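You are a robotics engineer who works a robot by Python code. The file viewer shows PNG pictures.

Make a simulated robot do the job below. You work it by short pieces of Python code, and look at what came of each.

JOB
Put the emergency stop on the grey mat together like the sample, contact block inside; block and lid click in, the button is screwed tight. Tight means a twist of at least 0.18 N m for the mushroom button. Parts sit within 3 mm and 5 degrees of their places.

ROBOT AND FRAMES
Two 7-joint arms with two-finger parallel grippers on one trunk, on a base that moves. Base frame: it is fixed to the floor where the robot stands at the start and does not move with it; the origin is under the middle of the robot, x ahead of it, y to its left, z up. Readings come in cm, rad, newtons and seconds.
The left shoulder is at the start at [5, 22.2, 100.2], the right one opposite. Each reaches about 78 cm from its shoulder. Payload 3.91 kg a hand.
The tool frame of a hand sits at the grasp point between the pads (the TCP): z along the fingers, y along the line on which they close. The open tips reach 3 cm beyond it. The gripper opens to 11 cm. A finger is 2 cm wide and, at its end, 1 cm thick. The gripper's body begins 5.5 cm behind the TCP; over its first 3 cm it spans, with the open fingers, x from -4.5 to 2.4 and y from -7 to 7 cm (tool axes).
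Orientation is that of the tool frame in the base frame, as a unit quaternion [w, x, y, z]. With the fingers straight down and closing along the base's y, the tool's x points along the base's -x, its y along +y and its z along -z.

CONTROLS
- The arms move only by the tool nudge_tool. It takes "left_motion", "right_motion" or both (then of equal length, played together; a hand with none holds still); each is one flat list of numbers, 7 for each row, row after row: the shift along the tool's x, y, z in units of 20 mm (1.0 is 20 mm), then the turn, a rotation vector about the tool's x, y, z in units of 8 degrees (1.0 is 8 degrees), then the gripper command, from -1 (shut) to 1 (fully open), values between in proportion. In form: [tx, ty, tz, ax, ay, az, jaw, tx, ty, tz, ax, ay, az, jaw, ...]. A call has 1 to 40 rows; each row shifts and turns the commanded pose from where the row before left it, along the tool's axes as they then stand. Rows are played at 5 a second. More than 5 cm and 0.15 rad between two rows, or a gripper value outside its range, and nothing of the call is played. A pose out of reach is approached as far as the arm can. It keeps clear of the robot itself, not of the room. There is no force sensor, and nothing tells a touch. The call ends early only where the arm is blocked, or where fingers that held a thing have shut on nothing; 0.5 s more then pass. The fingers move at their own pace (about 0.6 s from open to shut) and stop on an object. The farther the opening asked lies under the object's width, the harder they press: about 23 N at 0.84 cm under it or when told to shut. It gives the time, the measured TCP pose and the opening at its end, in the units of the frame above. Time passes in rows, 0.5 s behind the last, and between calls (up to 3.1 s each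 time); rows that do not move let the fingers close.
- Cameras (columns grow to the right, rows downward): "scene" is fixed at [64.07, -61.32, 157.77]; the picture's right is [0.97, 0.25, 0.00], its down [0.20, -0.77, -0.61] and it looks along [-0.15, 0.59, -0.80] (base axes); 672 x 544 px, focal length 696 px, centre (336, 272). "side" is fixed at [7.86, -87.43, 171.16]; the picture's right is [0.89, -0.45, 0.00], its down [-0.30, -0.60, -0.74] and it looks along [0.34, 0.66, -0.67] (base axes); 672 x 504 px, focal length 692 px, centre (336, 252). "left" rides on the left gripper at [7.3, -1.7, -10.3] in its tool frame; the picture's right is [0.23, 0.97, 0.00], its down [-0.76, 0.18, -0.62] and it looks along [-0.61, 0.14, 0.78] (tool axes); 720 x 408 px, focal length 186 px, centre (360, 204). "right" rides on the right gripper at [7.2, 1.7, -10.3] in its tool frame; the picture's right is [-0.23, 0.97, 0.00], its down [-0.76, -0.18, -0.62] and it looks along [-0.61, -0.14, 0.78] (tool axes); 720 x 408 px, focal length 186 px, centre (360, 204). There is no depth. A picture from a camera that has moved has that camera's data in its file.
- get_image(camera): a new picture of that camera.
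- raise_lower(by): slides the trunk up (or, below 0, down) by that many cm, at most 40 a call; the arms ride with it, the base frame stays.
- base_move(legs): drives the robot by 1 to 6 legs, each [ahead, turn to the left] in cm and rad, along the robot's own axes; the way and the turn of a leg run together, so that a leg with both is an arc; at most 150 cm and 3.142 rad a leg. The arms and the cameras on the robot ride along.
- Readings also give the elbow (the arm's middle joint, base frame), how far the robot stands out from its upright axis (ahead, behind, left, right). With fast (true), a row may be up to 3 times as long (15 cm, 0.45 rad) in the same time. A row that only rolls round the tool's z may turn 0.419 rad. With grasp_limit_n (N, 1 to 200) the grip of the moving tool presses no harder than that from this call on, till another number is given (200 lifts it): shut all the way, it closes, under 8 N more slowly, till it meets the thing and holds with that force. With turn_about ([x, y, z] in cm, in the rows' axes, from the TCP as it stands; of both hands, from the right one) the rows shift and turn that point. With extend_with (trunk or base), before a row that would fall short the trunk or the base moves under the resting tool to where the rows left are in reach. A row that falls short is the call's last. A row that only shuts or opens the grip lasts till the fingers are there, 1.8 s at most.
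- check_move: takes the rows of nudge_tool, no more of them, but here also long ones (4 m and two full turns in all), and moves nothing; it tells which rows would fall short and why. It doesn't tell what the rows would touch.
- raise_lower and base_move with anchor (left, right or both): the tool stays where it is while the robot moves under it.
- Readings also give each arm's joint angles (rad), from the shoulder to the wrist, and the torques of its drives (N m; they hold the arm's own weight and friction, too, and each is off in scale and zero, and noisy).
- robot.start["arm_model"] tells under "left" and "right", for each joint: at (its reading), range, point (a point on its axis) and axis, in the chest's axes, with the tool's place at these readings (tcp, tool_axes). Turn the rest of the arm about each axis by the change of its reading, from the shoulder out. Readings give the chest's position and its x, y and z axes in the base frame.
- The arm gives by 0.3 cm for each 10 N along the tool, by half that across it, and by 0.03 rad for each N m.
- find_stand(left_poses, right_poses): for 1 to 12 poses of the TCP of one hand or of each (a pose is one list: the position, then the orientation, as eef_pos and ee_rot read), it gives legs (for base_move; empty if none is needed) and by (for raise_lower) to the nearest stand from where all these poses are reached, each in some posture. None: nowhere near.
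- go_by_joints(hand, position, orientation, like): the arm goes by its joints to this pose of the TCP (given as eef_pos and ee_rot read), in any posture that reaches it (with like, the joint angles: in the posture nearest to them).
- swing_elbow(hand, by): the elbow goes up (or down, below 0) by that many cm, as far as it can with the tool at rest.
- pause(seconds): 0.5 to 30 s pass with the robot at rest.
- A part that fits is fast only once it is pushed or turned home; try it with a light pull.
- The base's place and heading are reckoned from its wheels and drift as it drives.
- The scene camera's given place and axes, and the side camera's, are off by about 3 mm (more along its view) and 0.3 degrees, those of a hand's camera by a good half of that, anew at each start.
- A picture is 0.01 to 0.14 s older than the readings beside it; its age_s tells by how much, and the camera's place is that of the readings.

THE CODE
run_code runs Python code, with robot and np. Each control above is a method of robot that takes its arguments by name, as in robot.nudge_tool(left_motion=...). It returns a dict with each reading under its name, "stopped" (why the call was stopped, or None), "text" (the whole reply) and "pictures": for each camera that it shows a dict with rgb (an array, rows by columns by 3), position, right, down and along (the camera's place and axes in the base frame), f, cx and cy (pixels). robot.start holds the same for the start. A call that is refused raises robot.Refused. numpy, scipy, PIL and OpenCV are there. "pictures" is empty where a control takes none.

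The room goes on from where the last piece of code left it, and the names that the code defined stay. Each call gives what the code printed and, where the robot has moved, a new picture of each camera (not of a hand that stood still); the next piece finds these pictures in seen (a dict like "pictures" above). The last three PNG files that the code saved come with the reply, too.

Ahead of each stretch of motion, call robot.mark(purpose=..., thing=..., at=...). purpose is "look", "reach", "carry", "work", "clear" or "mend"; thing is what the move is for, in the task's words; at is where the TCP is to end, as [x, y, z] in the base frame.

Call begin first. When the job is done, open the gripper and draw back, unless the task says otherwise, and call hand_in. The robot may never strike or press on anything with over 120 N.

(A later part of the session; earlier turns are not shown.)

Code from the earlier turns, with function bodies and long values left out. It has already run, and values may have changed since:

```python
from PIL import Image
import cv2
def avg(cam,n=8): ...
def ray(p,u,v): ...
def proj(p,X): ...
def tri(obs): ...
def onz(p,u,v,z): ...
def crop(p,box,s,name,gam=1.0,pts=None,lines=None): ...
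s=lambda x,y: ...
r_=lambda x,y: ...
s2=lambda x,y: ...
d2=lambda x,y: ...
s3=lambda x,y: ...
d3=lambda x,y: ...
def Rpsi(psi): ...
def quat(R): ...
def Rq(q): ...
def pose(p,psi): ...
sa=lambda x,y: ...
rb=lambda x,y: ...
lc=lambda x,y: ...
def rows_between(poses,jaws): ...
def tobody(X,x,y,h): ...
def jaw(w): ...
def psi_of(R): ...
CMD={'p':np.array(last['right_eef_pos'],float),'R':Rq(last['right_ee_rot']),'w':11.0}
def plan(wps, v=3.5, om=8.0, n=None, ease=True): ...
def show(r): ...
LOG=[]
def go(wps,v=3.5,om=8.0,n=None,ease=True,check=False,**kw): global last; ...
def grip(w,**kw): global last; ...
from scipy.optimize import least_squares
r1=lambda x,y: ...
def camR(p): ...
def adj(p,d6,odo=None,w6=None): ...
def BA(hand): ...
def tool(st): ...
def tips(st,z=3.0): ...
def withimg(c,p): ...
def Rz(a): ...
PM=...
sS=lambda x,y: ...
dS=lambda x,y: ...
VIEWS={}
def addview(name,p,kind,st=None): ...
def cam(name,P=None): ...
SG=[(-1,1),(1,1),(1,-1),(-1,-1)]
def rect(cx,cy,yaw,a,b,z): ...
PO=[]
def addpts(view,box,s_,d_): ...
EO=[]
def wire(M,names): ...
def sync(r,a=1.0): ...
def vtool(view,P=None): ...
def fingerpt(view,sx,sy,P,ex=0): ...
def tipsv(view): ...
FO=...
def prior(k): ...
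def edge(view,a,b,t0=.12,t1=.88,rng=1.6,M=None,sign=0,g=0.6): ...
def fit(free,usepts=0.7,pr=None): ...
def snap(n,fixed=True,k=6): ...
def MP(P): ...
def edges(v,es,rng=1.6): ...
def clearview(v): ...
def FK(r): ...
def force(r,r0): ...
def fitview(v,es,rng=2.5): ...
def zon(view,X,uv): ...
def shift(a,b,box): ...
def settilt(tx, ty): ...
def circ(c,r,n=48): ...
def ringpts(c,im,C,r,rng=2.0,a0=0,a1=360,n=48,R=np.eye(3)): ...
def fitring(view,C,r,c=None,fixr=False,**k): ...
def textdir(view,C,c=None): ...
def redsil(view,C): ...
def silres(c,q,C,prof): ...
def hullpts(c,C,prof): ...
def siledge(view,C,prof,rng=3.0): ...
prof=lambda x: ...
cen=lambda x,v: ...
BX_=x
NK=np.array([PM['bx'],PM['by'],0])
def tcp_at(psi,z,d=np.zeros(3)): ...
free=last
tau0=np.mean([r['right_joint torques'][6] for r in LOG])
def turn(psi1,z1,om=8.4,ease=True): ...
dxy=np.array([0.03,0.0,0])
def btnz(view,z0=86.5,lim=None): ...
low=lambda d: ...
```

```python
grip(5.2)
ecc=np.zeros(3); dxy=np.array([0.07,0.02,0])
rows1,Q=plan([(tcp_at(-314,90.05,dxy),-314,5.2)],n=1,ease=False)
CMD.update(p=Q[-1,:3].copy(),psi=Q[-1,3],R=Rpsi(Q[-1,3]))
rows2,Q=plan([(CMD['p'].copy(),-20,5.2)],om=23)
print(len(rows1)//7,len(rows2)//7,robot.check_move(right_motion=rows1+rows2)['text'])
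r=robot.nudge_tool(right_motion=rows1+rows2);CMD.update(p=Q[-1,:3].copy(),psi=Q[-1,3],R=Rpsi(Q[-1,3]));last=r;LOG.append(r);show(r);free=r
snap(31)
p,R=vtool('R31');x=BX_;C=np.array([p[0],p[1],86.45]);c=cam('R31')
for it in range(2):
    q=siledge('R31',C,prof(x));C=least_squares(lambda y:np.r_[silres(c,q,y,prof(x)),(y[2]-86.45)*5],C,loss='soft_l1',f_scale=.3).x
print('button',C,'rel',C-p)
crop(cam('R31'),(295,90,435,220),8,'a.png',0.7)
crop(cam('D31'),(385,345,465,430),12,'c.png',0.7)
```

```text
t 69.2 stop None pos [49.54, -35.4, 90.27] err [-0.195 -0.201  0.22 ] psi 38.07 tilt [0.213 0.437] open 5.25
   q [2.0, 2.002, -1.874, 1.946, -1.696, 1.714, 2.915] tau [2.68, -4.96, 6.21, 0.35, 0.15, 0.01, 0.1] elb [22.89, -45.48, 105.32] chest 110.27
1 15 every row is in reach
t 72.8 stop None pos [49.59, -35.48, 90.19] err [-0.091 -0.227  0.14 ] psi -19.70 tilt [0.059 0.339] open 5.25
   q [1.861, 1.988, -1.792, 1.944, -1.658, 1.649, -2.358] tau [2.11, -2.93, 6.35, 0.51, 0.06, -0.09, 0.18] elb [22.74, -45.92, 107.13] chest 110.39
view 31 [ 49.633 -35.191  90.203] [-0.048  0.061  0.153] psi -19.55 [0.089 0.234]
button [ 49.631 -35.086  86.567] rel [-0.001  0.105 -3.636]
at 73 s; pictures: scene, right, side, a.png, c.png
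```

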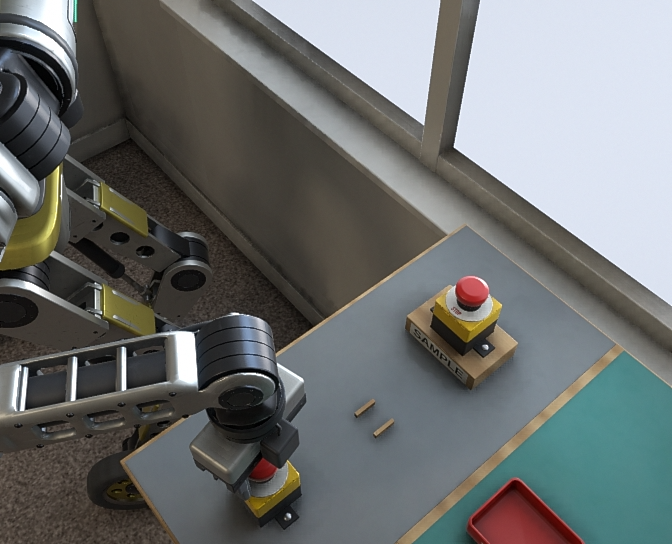

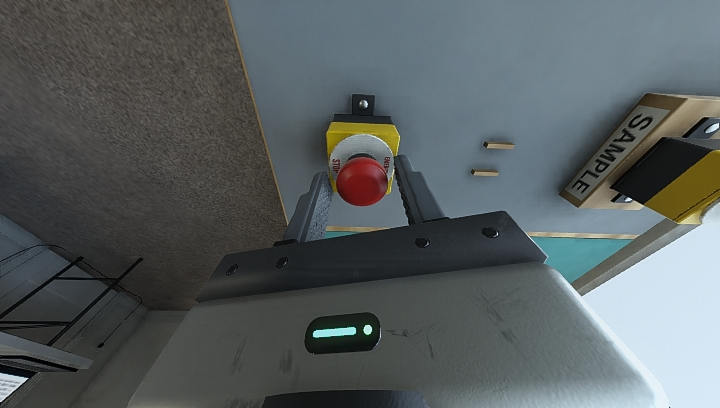

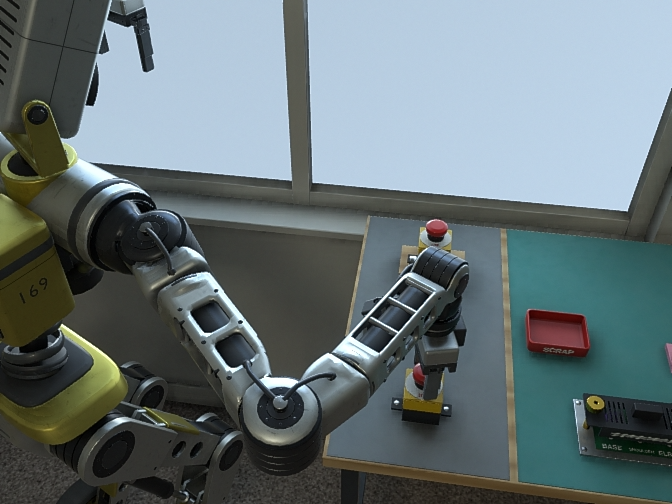

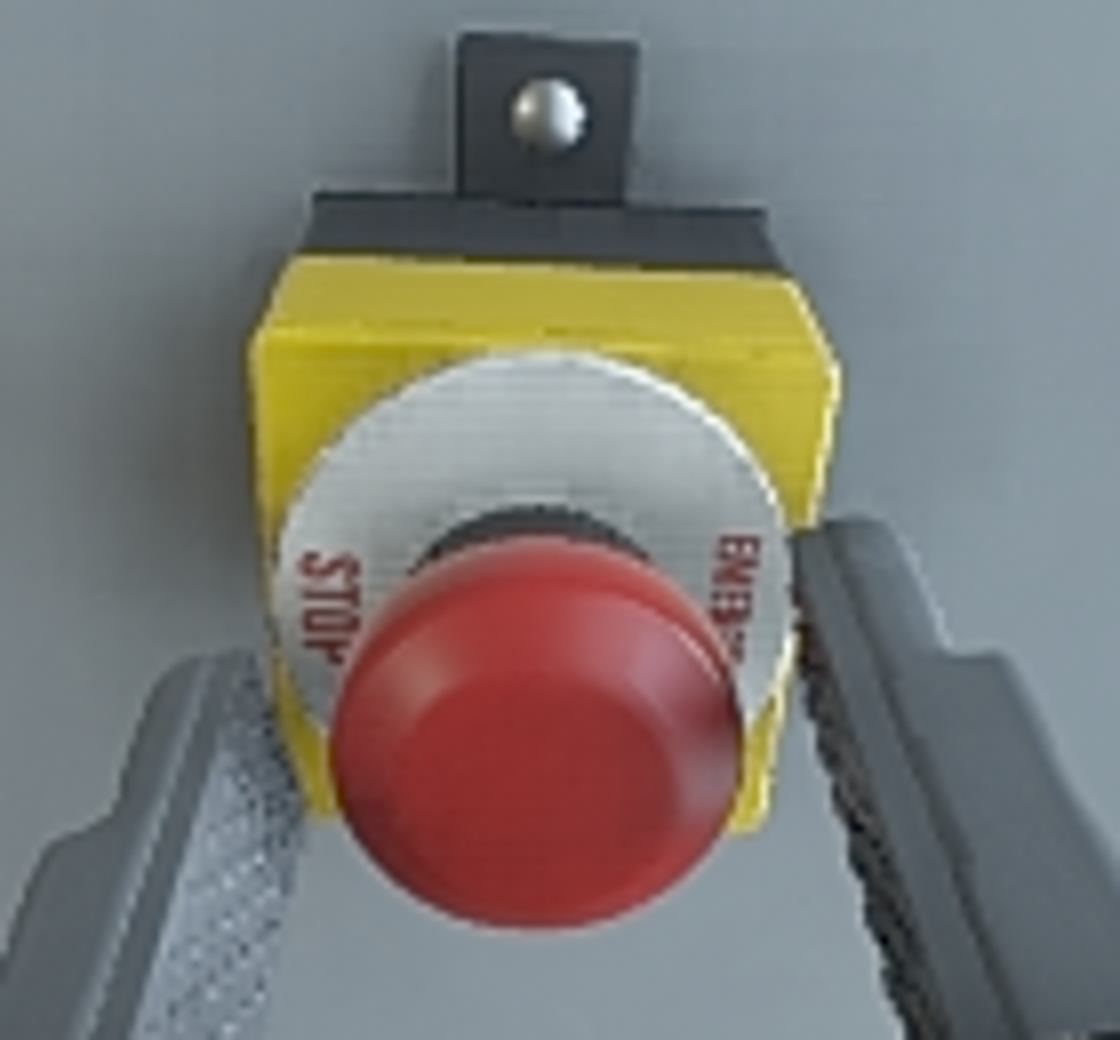

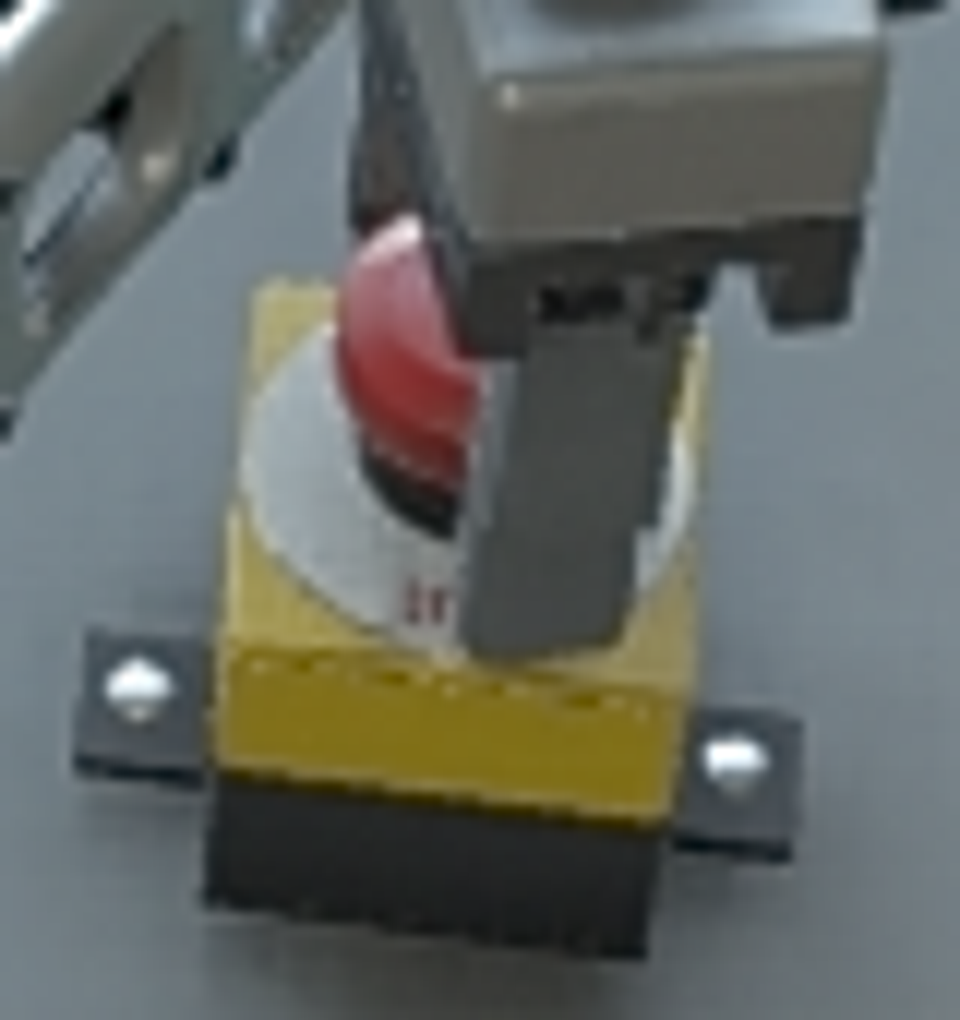

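```python
dxy=dxy+[0,0.11,0];settilt(0.05,0.2)
go([(tcp_at(-20,90.05,dxy),-20,4.6)],n=1,ease=False)
grip(0,grasp_limit_n=12)
r=turn(-110,89.85)
snap(32)
print([btnz(v,lim=low) for v in ['D27','D28','D29','D30','D32']])
crop(cam('D32'),(385,345,465,430),12,'c.png',0.7)
crop(cam('R32'),(295,90,435,220),8,'a.png',0.7)
```

```text
t 73.8 stop None pos [49.56, -35.21, 90.15] err [-0.121 -0.067  0.1  ] psi -19.81 tilt [ 0.299 -0.285] open 4.78
   q [1.857, 1.983, -1.792, 1.95, -1.665, 1.649, -2.347] tau [2.13, -3.82, 6.22, 0.7, -0.03, -0.04, 0.21] elb [22.92, -46.08, 107.14] chest 110.39
t 74.8 stop None pos [49.56, -35.34, 90.3] err [-0.121 -0.197  0.25 ] psi -19.81 tilt [ 0.167 -0.378] open 3.76
   q [1.855, 1.983, -1.791, 1.95, -1.665, 1.651, -2.347] tau [1.9, -4.12, 6.41, 1.52, 0.61, -0.19, 0.25] elb [22.76, -45.73, 107.08] chest 110.39
13 rows every row is in reach
t 77.8 stop None pos [49.54, -35.35, 90.25] err [-0.141 -0.207  0.4  ] psi -109.95 tilt [ 0.132 -0.188] open 3.76
   q [1.874, 1.983, -1.801, 1.948, -1.669, 1.662, -0.777] tau [2.39, -3.73, 4.71, 2.01, 1.29, -0.47, 0.28] elb [22.79, -45.83, 106.73] chest 110.33
F [-0.987  6.639 -3.977] twist 0.09
view 32 [ 49.564 -35.294  90.261] [-0.117 -0.152  0.411] psi -109.84 [-0.07  -0.151]
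[(np.float64(86.504), 12), (np.float64(86.463), 12), (np.float64(86.383), 7), (np.float64(86.297), 11), (np.float64(86.323), 11)]
at 78 s; pictures: scene, right, side, c.png, a.png
```

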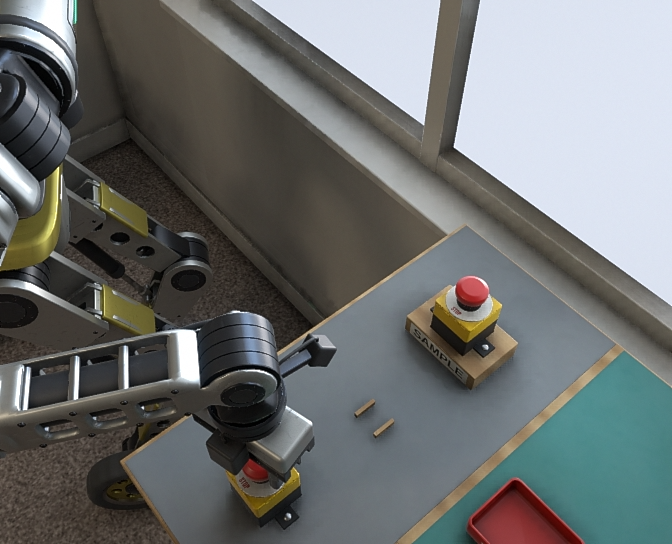

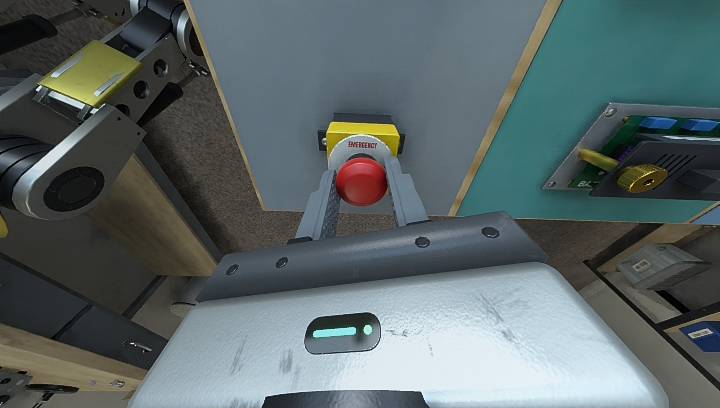

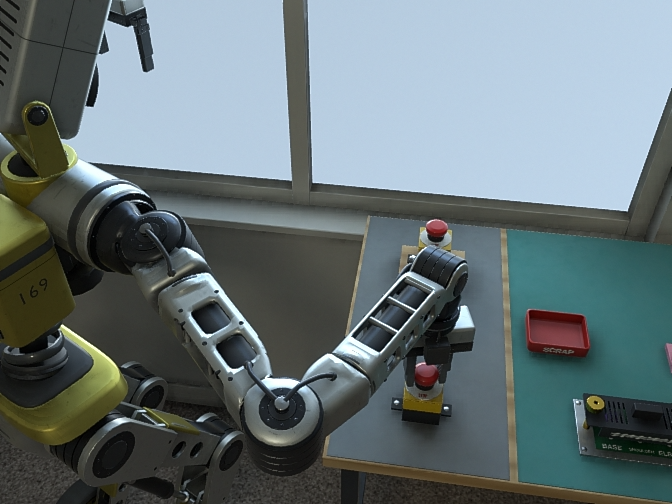

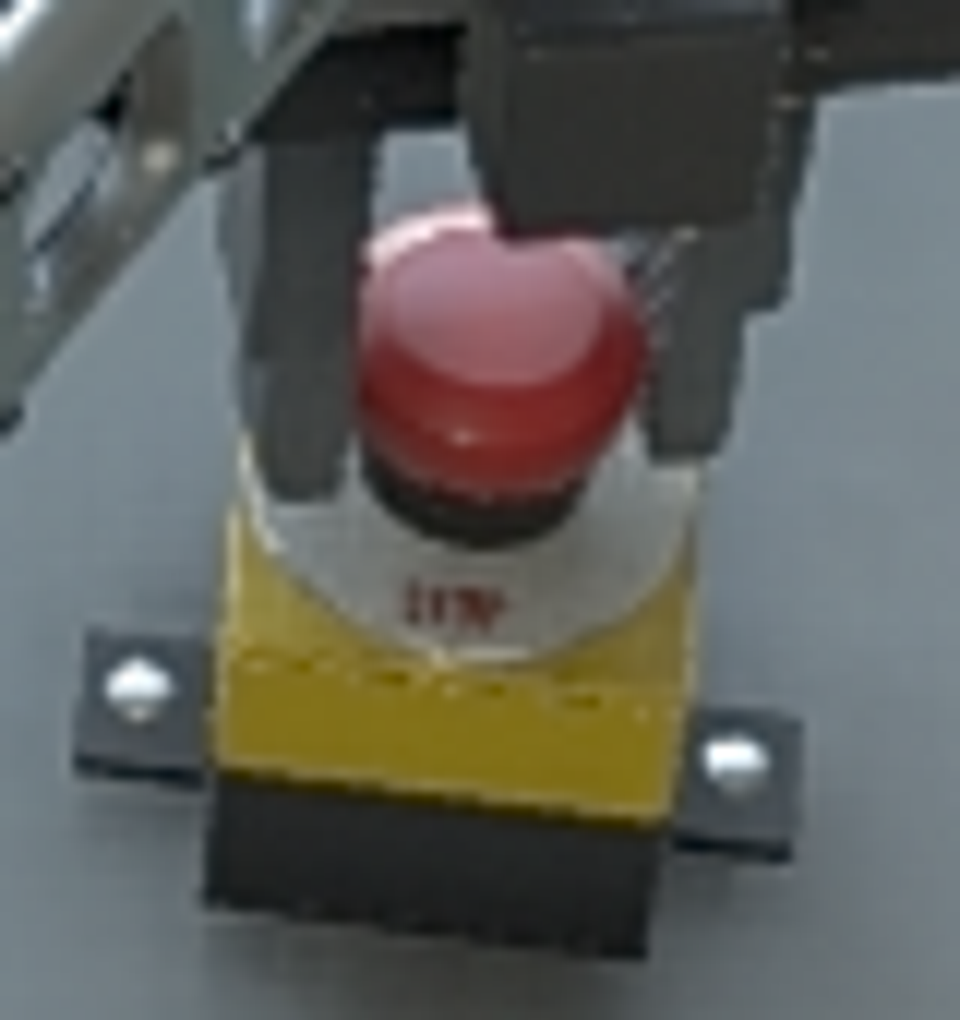

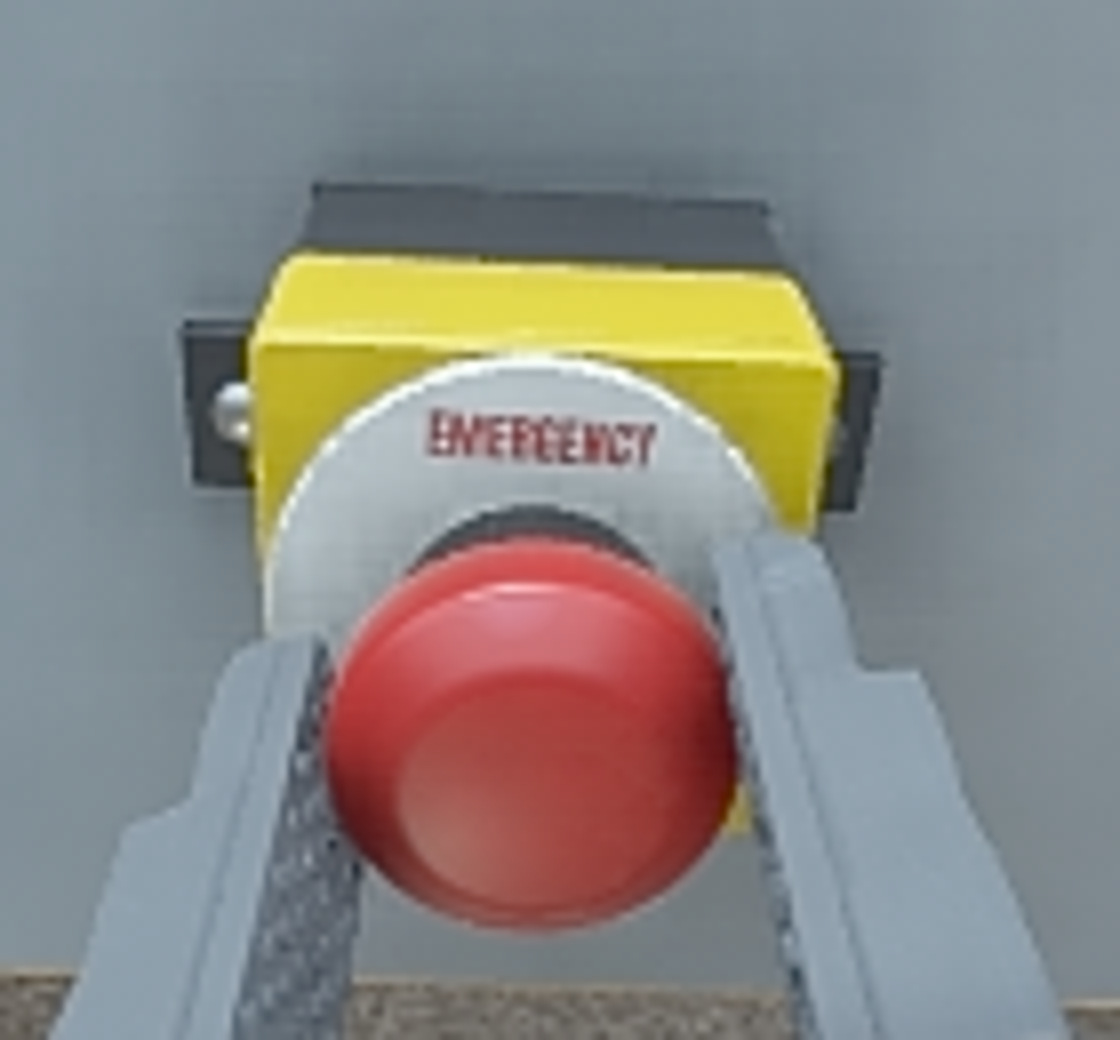

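```python
dxy=dxy+[0.0,-0.10,0]
r=turn(-200,89.82)
snap(33)
print([btnz(v,lim=low) for v in ['D27','D28','D29','D30','D32']])
crop(cam('S33'),(215,430,315,535),9,'c.png',0.7)
crop(cam('R33'),(295,90,435,220),8,'a.png',0.7)
```

```text
13 rows every row is in reach
t 80.6 stop None pos [49.47, -35.21, 90.15] err [-0.211  0.033  0.33 ] psi 160.19 tilt [ 0. -0.] open 3.76
   q [1.93, 1.991, -1.841, 1.944, -1.684, 1.679, 0.787] tau [1.36, -3.99, 5.22, 0.0, -0.19, -0.21, 0.21] elb [22.76, -46.17, 106.41] chest 110.53
F [ 1.31  -0.701 -3.972] twist 0.02
view 33 [ 49.761 -35.237  90.163] [0.081 0.005 0.343] psi 160.09 [0.018 0.062]
[(np.float64(86.504), 12), (np.float64(86.463), 12), (np.float64(86.383), 7), (np.float64(86.297), 11), (np.float64(86.323), 11)]
at 81 s; pictures: scene, right, side, c.png, a.png
```

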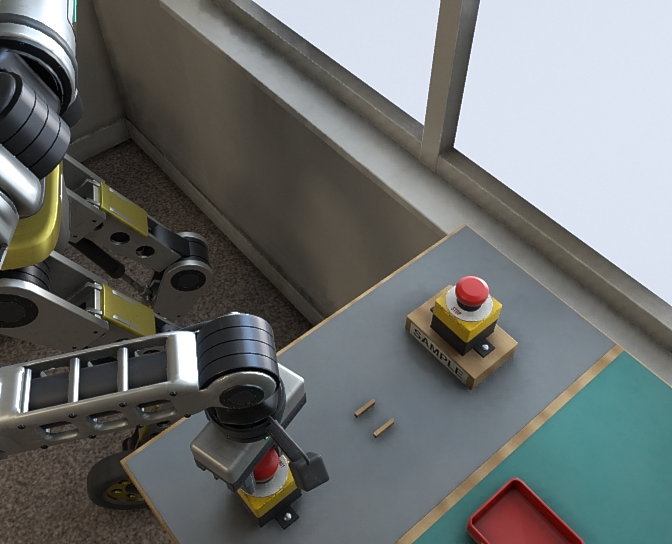

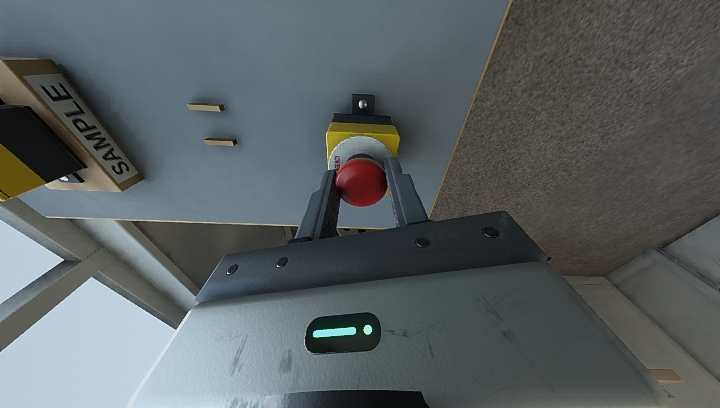

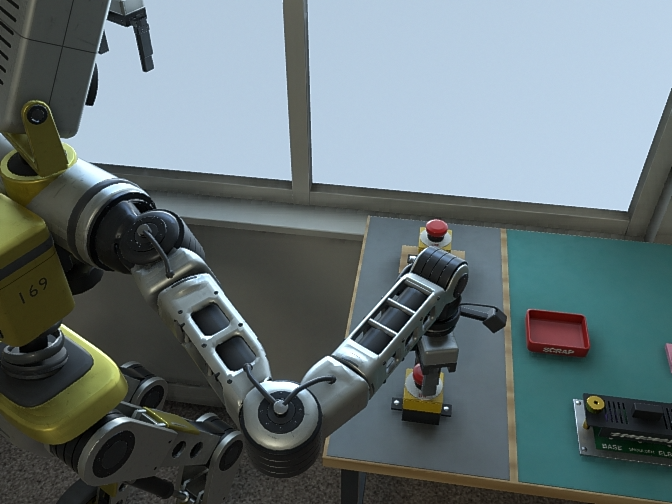

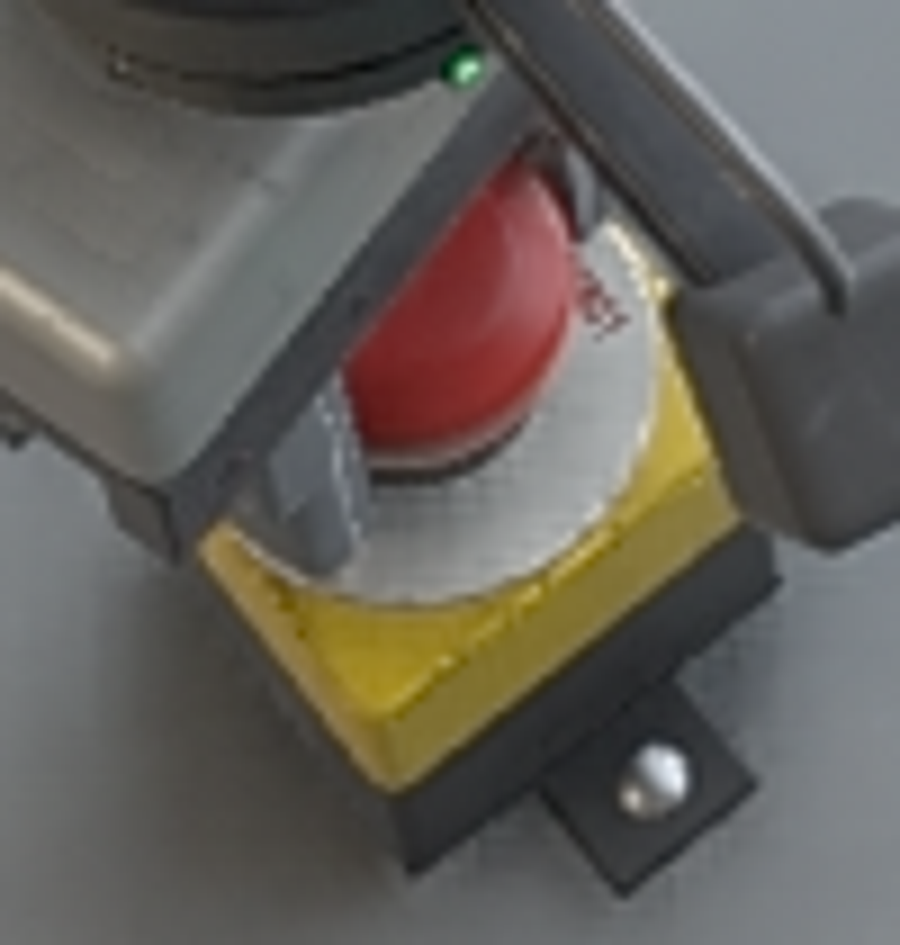

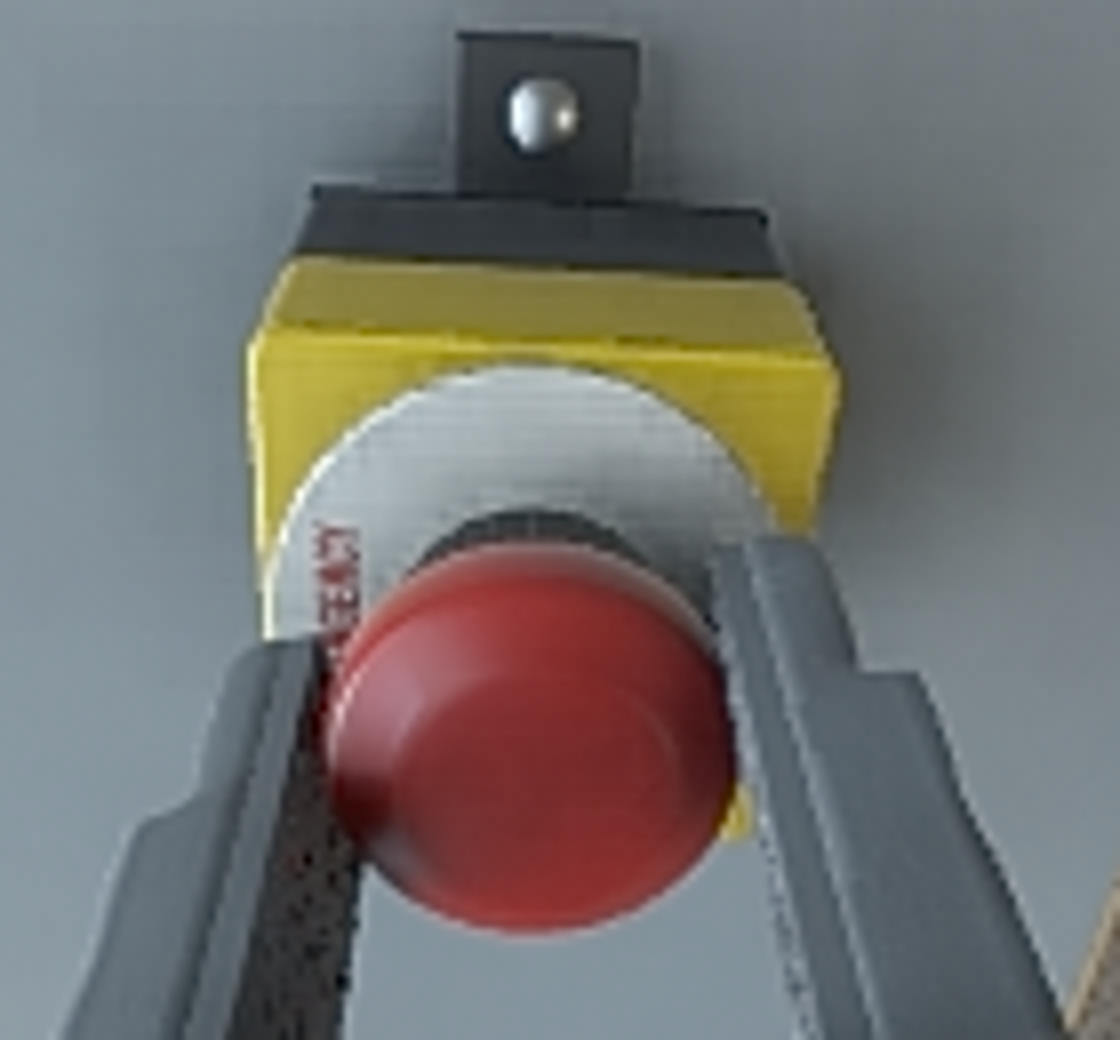

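```python
def autoes(v):
    c=cam(v);o=Rz(PM['byaw']).T@(c['position']-[PM['bx'],PM['by'],0]);es=[]
    for (a,b),n_,ear in [((0,1),(0,1),0),((1,2),(1,0),1),((2,3),(0,-1),0),((3,0),(-1,0),1)]:
        d_=o[:2]@n_
        if d_>3.6:
            es+=['nb%d nb%d'%(a,b)]+(['bb%d bb%d 0.03 0.27'%(a,b),'bb%d bb%d 0.73 0.97'%(a,b)] if ear else ['bb%d bb%d'%(a,b)])
        elif abs(d_)<2.5:
            near=a if o[:2]@SG[a]>o[:2]@SG[b] else b;far=a+b-near;es+=['nt%d nt%d 0.05 0.25'%(near,far),'bb%d bt%d 0.1 0.9'%(near,near)]
    return es
keep=(EO[:],PO[:],FO[:]);PO[:]=[];FO[:]=[]
strips=[]
import io,contextlib
for v in ['R26','R27','R28','R29','R30','R31','R32','R33']:
    EO[:]=[]
    with contextlib.redirect_stdout(io.StringIO()): p,R=fitview(v,autoes(v),3)
    c=cam(v);az=np.degrees(np.arctan2(c['position'][1]-NK[1],c['position'][0]-NK[0]));z=86.5 if v!='R26' else 87.2
    for it in range(2):
        q=ringpts(c,VIEWS[v]['im'],NK+[0,0,z],1.5,rng=2.2,a0=az-35,a1=az+35,n=20)
        z=least_squares(lambda y:[np.linalg.norm(onz(c,u,w,y[0])[:2]-NK[:2])-1.5 for u,w in q],[z],loss='soft_l1',f_scale=.02).x[0]
    C=NK+[0,0,z]
    for it in range(2):
        q=siledge(v,C,prof(BX_));C=least_squares(lambda y:silres(c,q,y,prof(BX_)),C,loss='soft_l1',f_scale=.3).x
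    print(v,'tcp',p,'collar z %.2f'%z,'head',C)
    a=np.asarray(VIEWS[v]['p']['rgb'])[146:166,342:382];strips.append(cv2.resize(np.clip(a*3.0,0,255).astype(np.uint8),None,fx=16,fy=16,interpolation=cv2.INTER_CUBIC))
EO[:],PO[:],FO[:]=keep
Image.fromarray(np.vstack([np.hstack(strips[i:i+2]) for i in range(0,8,2)])).save('a.png')
crop(cam('R29'),(140,255,220,335),12,'b.png',0.6)
```

```text
R26 tcp [ 49.857 -35.212  91.091] collar z 87.09 head [ 49.608 -35.213  87.338]
R27 tcp [ 49.7   -35.322  90.536] collar z 86.68 head [ 49.507 -35.322  86.752]
R28 tcp [ 49.489 -35.358  90.478] collar z 86.69 head [ 49.636 -35.187  86.707]
R29 tcp [ 49.552 -35.168  90.468] collar z 86.70 head [ 49.662 -35.277  86.719]
R30 tcp [ 49.673 -35.191  90.444] collar z 86.59 head [ 49.518 -35.279  86.72 ]
R31 tcp [ 49.561 -35.299  90.219] collar z 86.50 head [ 49.549 -35.187  86.601]
R32 tcp [ 49.597 -35.254  90.227] collar z 86.60 head [ 49.649 -35.187  86.628]
R33 tcp [ 49.649 -35.288  90.166] collar z 86.51 head [ 49.622 -35.2    86.473]
at 81 s; pictures: a.png, b.png
```

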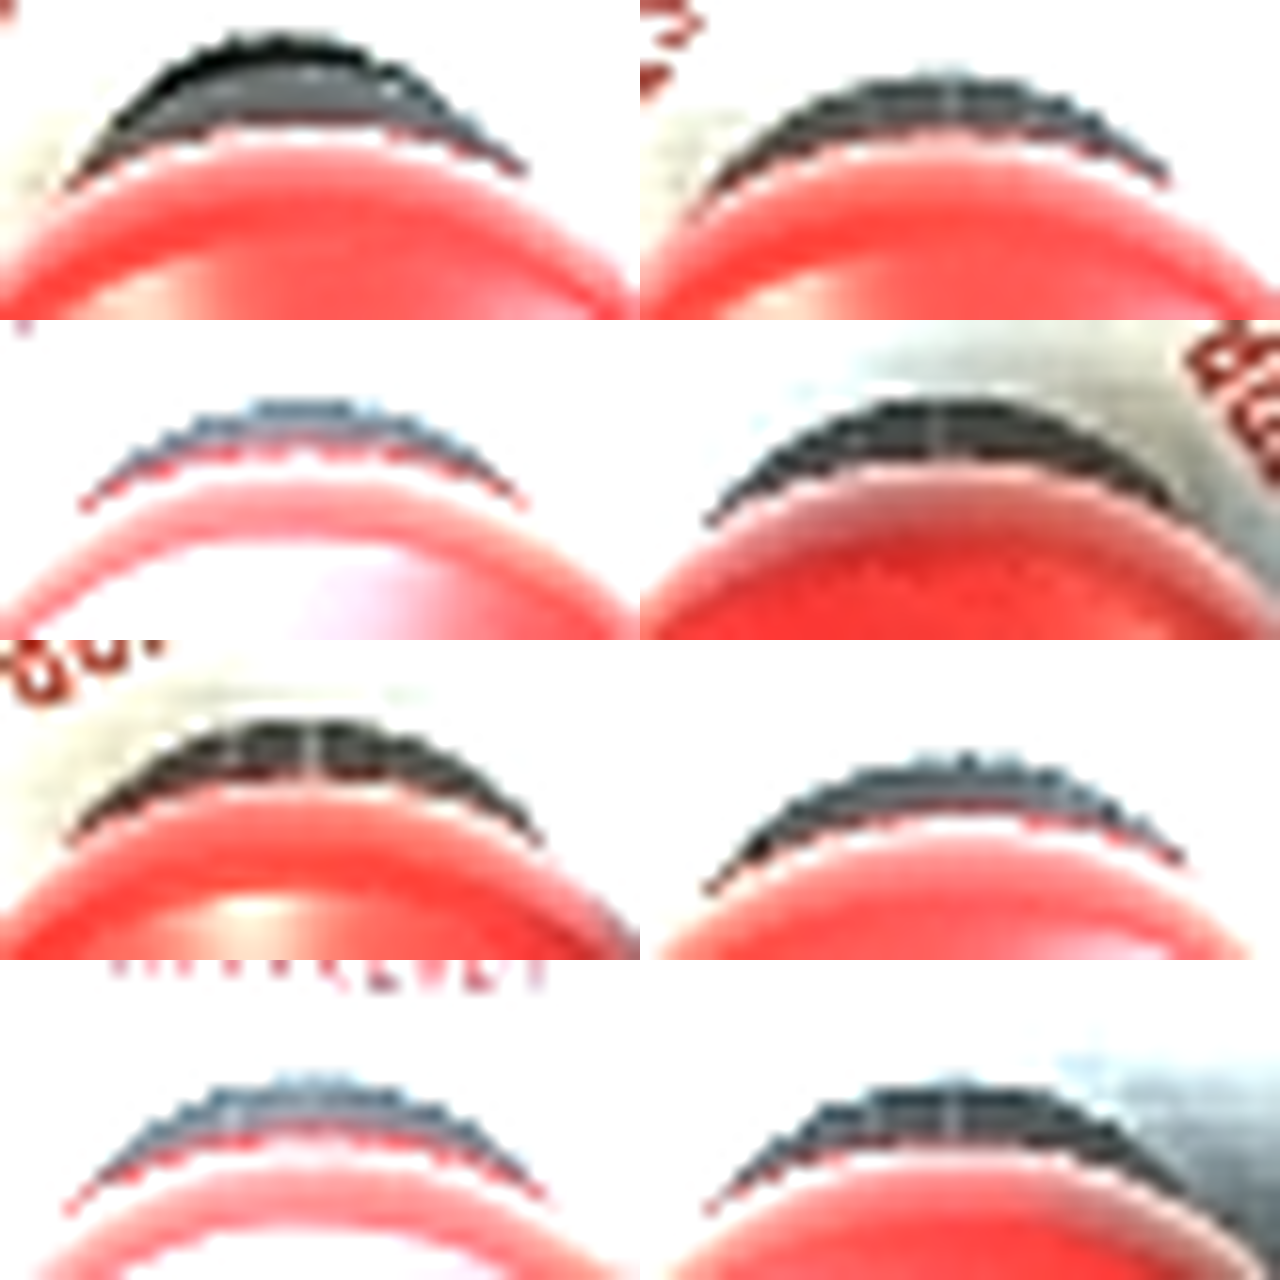

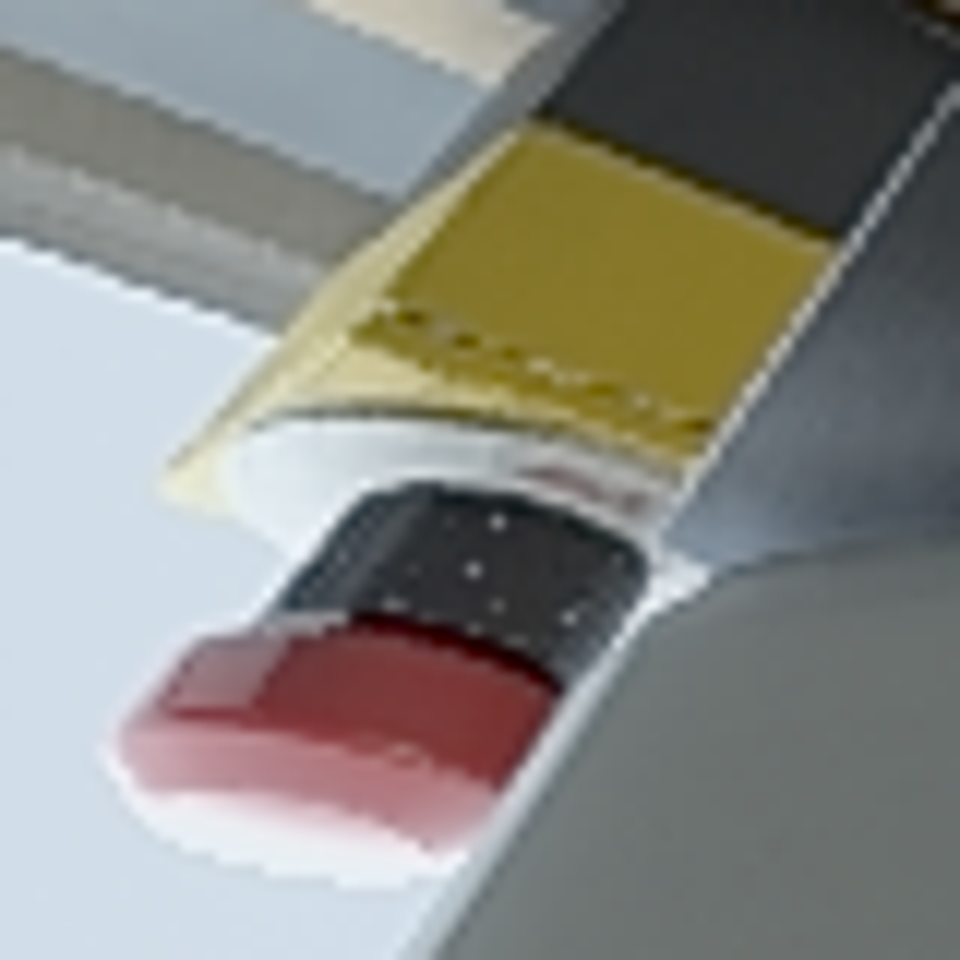

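```python
r=turn(-320,89.78)
snap(34)
def meas(v):
    keep=(EO[:],PO[:],FO[:]);PO[:]=[];FO[:]=[];EO[:]=[]
    with contextlib.redirect_stdout(io.StringIO()): p,R=fitview(v,autoes(v),3)
    EO[:],PO[:],FO[:]=keep
    c=cam(v);az=np.degrees(np.arctan2(c['position'][1]-NK[1],c['position'][0]-NK[0]));z=86.45
    for it in range(2):
        q=ringpts(c,VIEWS[v]['im'],NK+[0,0,z],1.5,rng=2.2,a0=az-35,a1=az+35,n=20)
        z=least_squares(lambda y:[np.linalg.norm(onz(c,u,w,y[0])[:2]-NK[:2])-1.5 for u,w in q],[z],loss='soft_l1',f_scale=.02).x[0]
    C=NK+[0,0,z]
    for it in range(2):
        q=siledge(v,C,prof(BX_));C=least_squares(lambda y:silres(c,q,y,prof(BX_)),C,loss='soft_l1',f_scale=.3).x
    print(v,'tcp',p,'collar z %.2f'%z,'head',C)
meas('R34')
print([btnz(v,lim=low) for v in ['D27','D28','D29','D30','D32','D34']])
crop(cam('D34'),(385,345,465,430),12,'c.png',0.7)
crop(cam('R34'),(295,90,435,220),8,'a.png',0.7)
```

```text
17 rows every row is in reach
t 84.4 stop None pos [49.5, -35.2, 90.1] err [-0.181  0.043  0.32 ] psi 39.88 tilt [0. 0.] open 3.76
   q [2.018, 2.0, -1.888, 1.946, -1.709, 1.723, 2.885] tau [1.9, -4.84, 5.52, 0.94, 0.14, -0.22, 0.23] elb [22.98, -45.45, 104.88] chest 110.27
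F [ 0.592  1.099 -1.502] twist 0.04
view 34 [ 49.61  -35.455  90.101] [-0.07  -0.212  0.321] psi 39.80 [ 0.094 -0.178]
R34 tcp [ 49.659 -35.355  90.121] collar z 86.57 head [ 49.633 -35.343  86.53 ]
[(np.float64(86.504), 12), (np.float64(86.463), 12), (np.float64(86.383), 7), (np.float64(86.297), 11), (np.float64(86.323), 11), (np.float64(86.225), 11)]
at 84 s; pictures: scene, right, side, c.png, a.png
```

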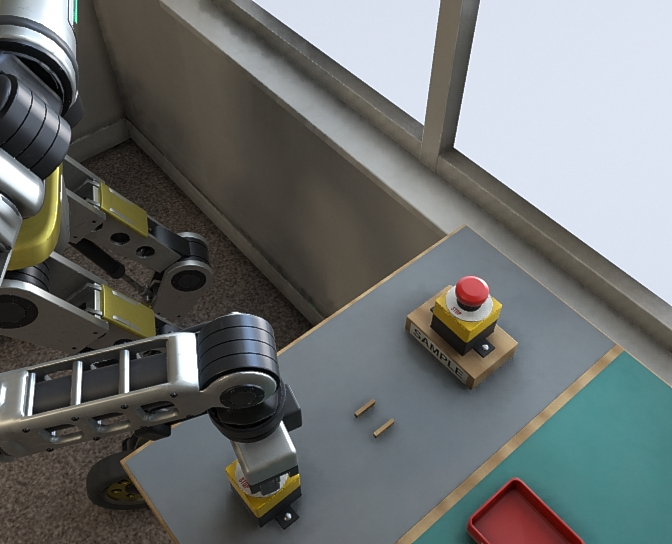

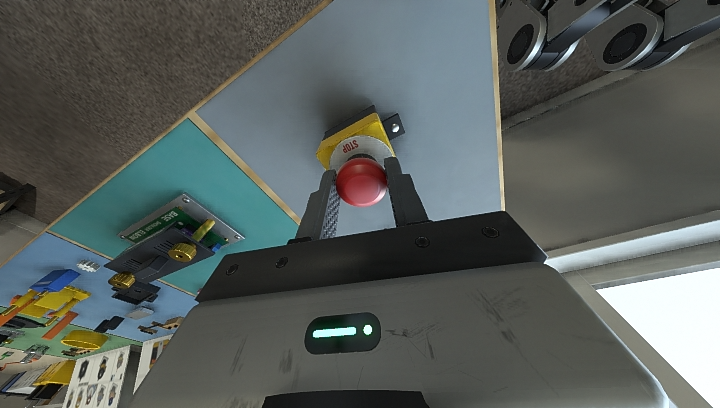

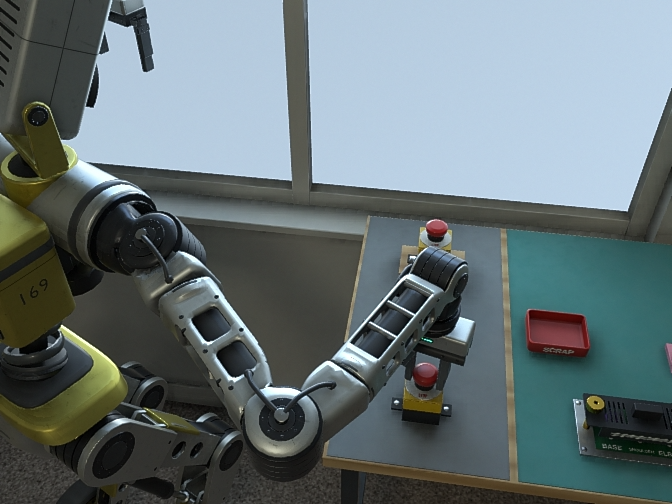

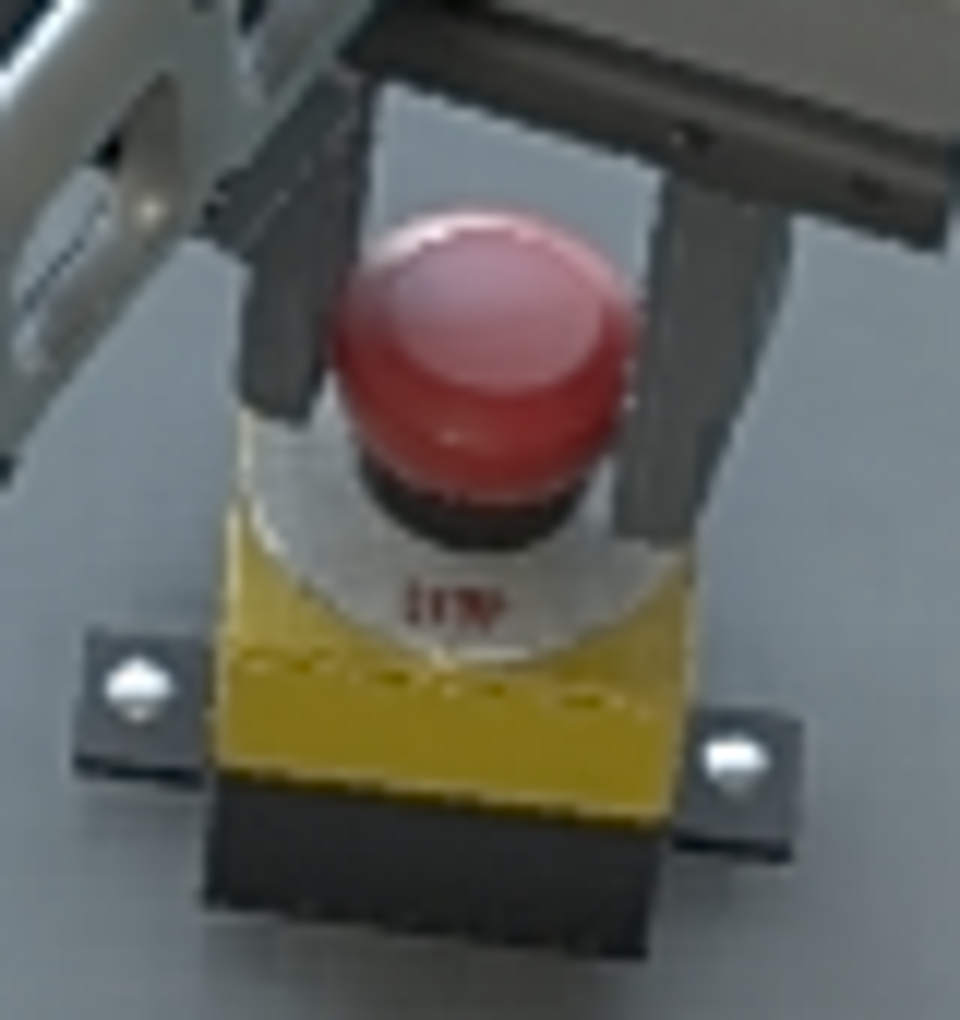

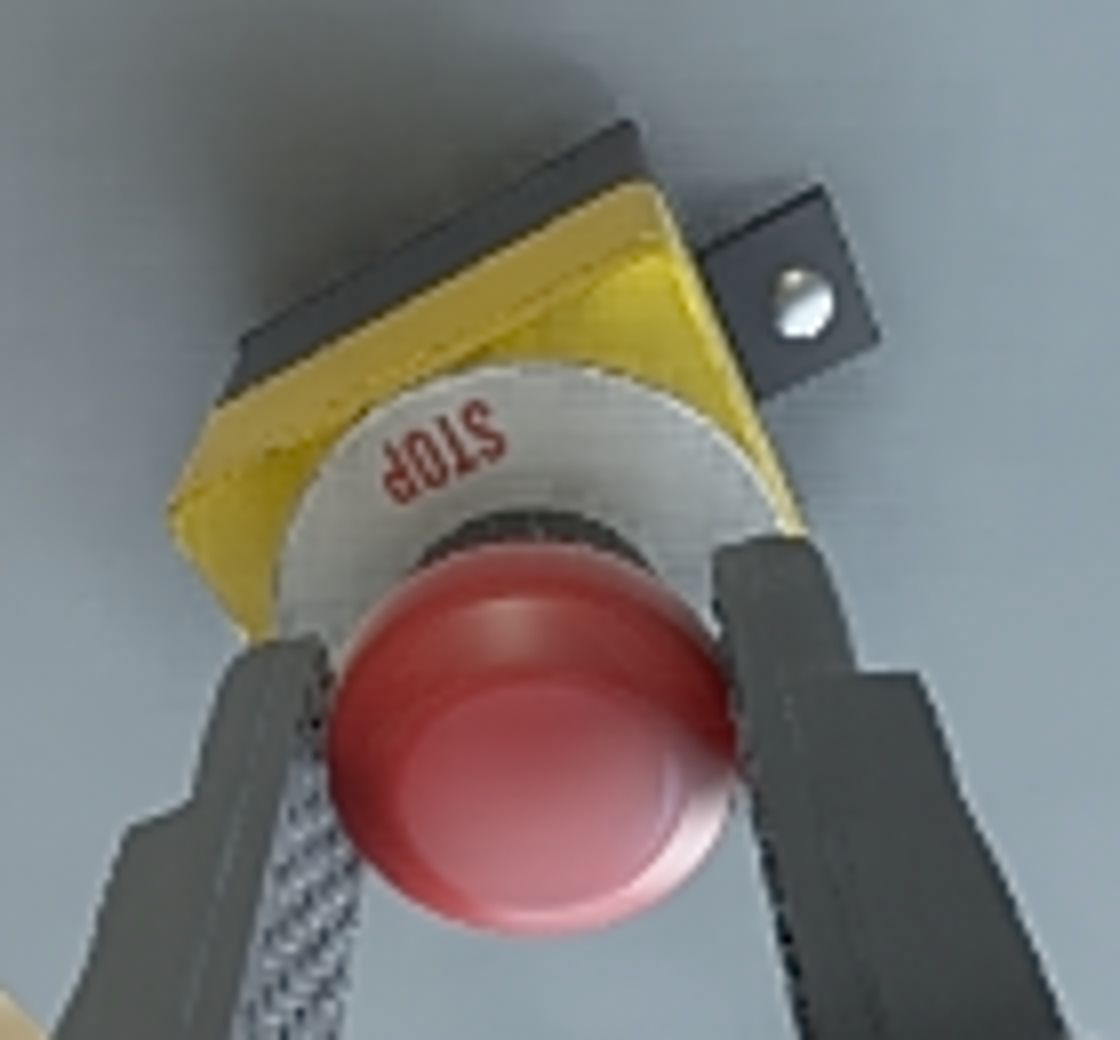

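```python
def regrip(psi):
    global free
    grip(5.2)
    r=go([(CMD['p'].copy(),psi,5.2)],om=23,check=True);free=r
    grip(0,grasp_limit_n=12)
regrip(0)
r=turn(-125,89.58)
snap(35);meas('R35')
print([btnz(v,lim=low) for v in ['D28','D32','D34','D35']])
crop(cam('D35'),(385,345,465,430),12,'c.png',0.7)
crop(cam('R35'),(295,90,435,220),8,'a.png',0.7)
```

```text
t 84.9 stop None pos [49.55, -35.34, 90.08] err [-0.131 -0.097  0.3  ] psi 39.77 tilt [0. 0.] open 5.18
   q [2.016, 2.002, -1.89, 1.946, -1.709, 1.719, 2.887] tau [2.34, -4.56, 6.11, 0.91, 0.0, -0.02, 0.09] elb [22.98, -45.45, 104.88] chest 110.27
16 rows every row is in reach
t 88.5 stop None pos [49.58, -35.32, 89.99] err [-0.101 -0.077  0.21 ] psi 0.34 tilt [ 0.23  -0.114] open 5.18
   q [1.829, 1.984, -1.773, 1.95, -1.658, 1.639, -2.7] tau [2.17, -3.56, 6.51, 0.28, 0.01, -0.12, 0.17] elb [22.43, -46.1, 107.14] chest 110.25
t 89.5 stop None pos [49.59, -35.28, 90.0] err [-0.091 -0.037  0.22 ] psi 0.23 tilt [ 0.459 -0.114] open 3.71
   q [1.829, 1.984, -1.772, 1.951, -1.658, 1.637, -2.695] tau [2.5, -3.19, 6.26, 0.27, -0.07, 0.03, 0.16] elb [22.82, -46.07, 107.17] chest 110.25
17 rows every row is in reach
t 93.2 stop None pos [49.56, -35.3, 89.94] err [-0.121 -0.057  0.36 ] psi -124.82 tilt [-0.15  -0.208] open 3.71
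   q [1.885, 1.986, -1.815, 1.946, -1.674, 1.66, -0.517] tau [1.31, -4.2, 4.79, 0.81, 0.18, -0.29, 0.26] elb [23.01, -45.98, 106.28] chest 110.26
F [ 0.454  1.467 -5.495] twist 0.07
view 35 [ 49.62  -35.265  89.995] [-0.061 -0.023  0.415] psi -124.81 [-0.115 -0.043]
R35 tcp [ 49.608 -35.26   90.   ] collar z 86.46 head [ 49.673 -35.196  86.485]
[(np.float64(86.463), 12), (np.float64(86.323), 11), (np.float64(86.225), 11), (np.float64(86.176), 11)]
at 93 s; pictures: scene, right, side, c.png, a.png
```

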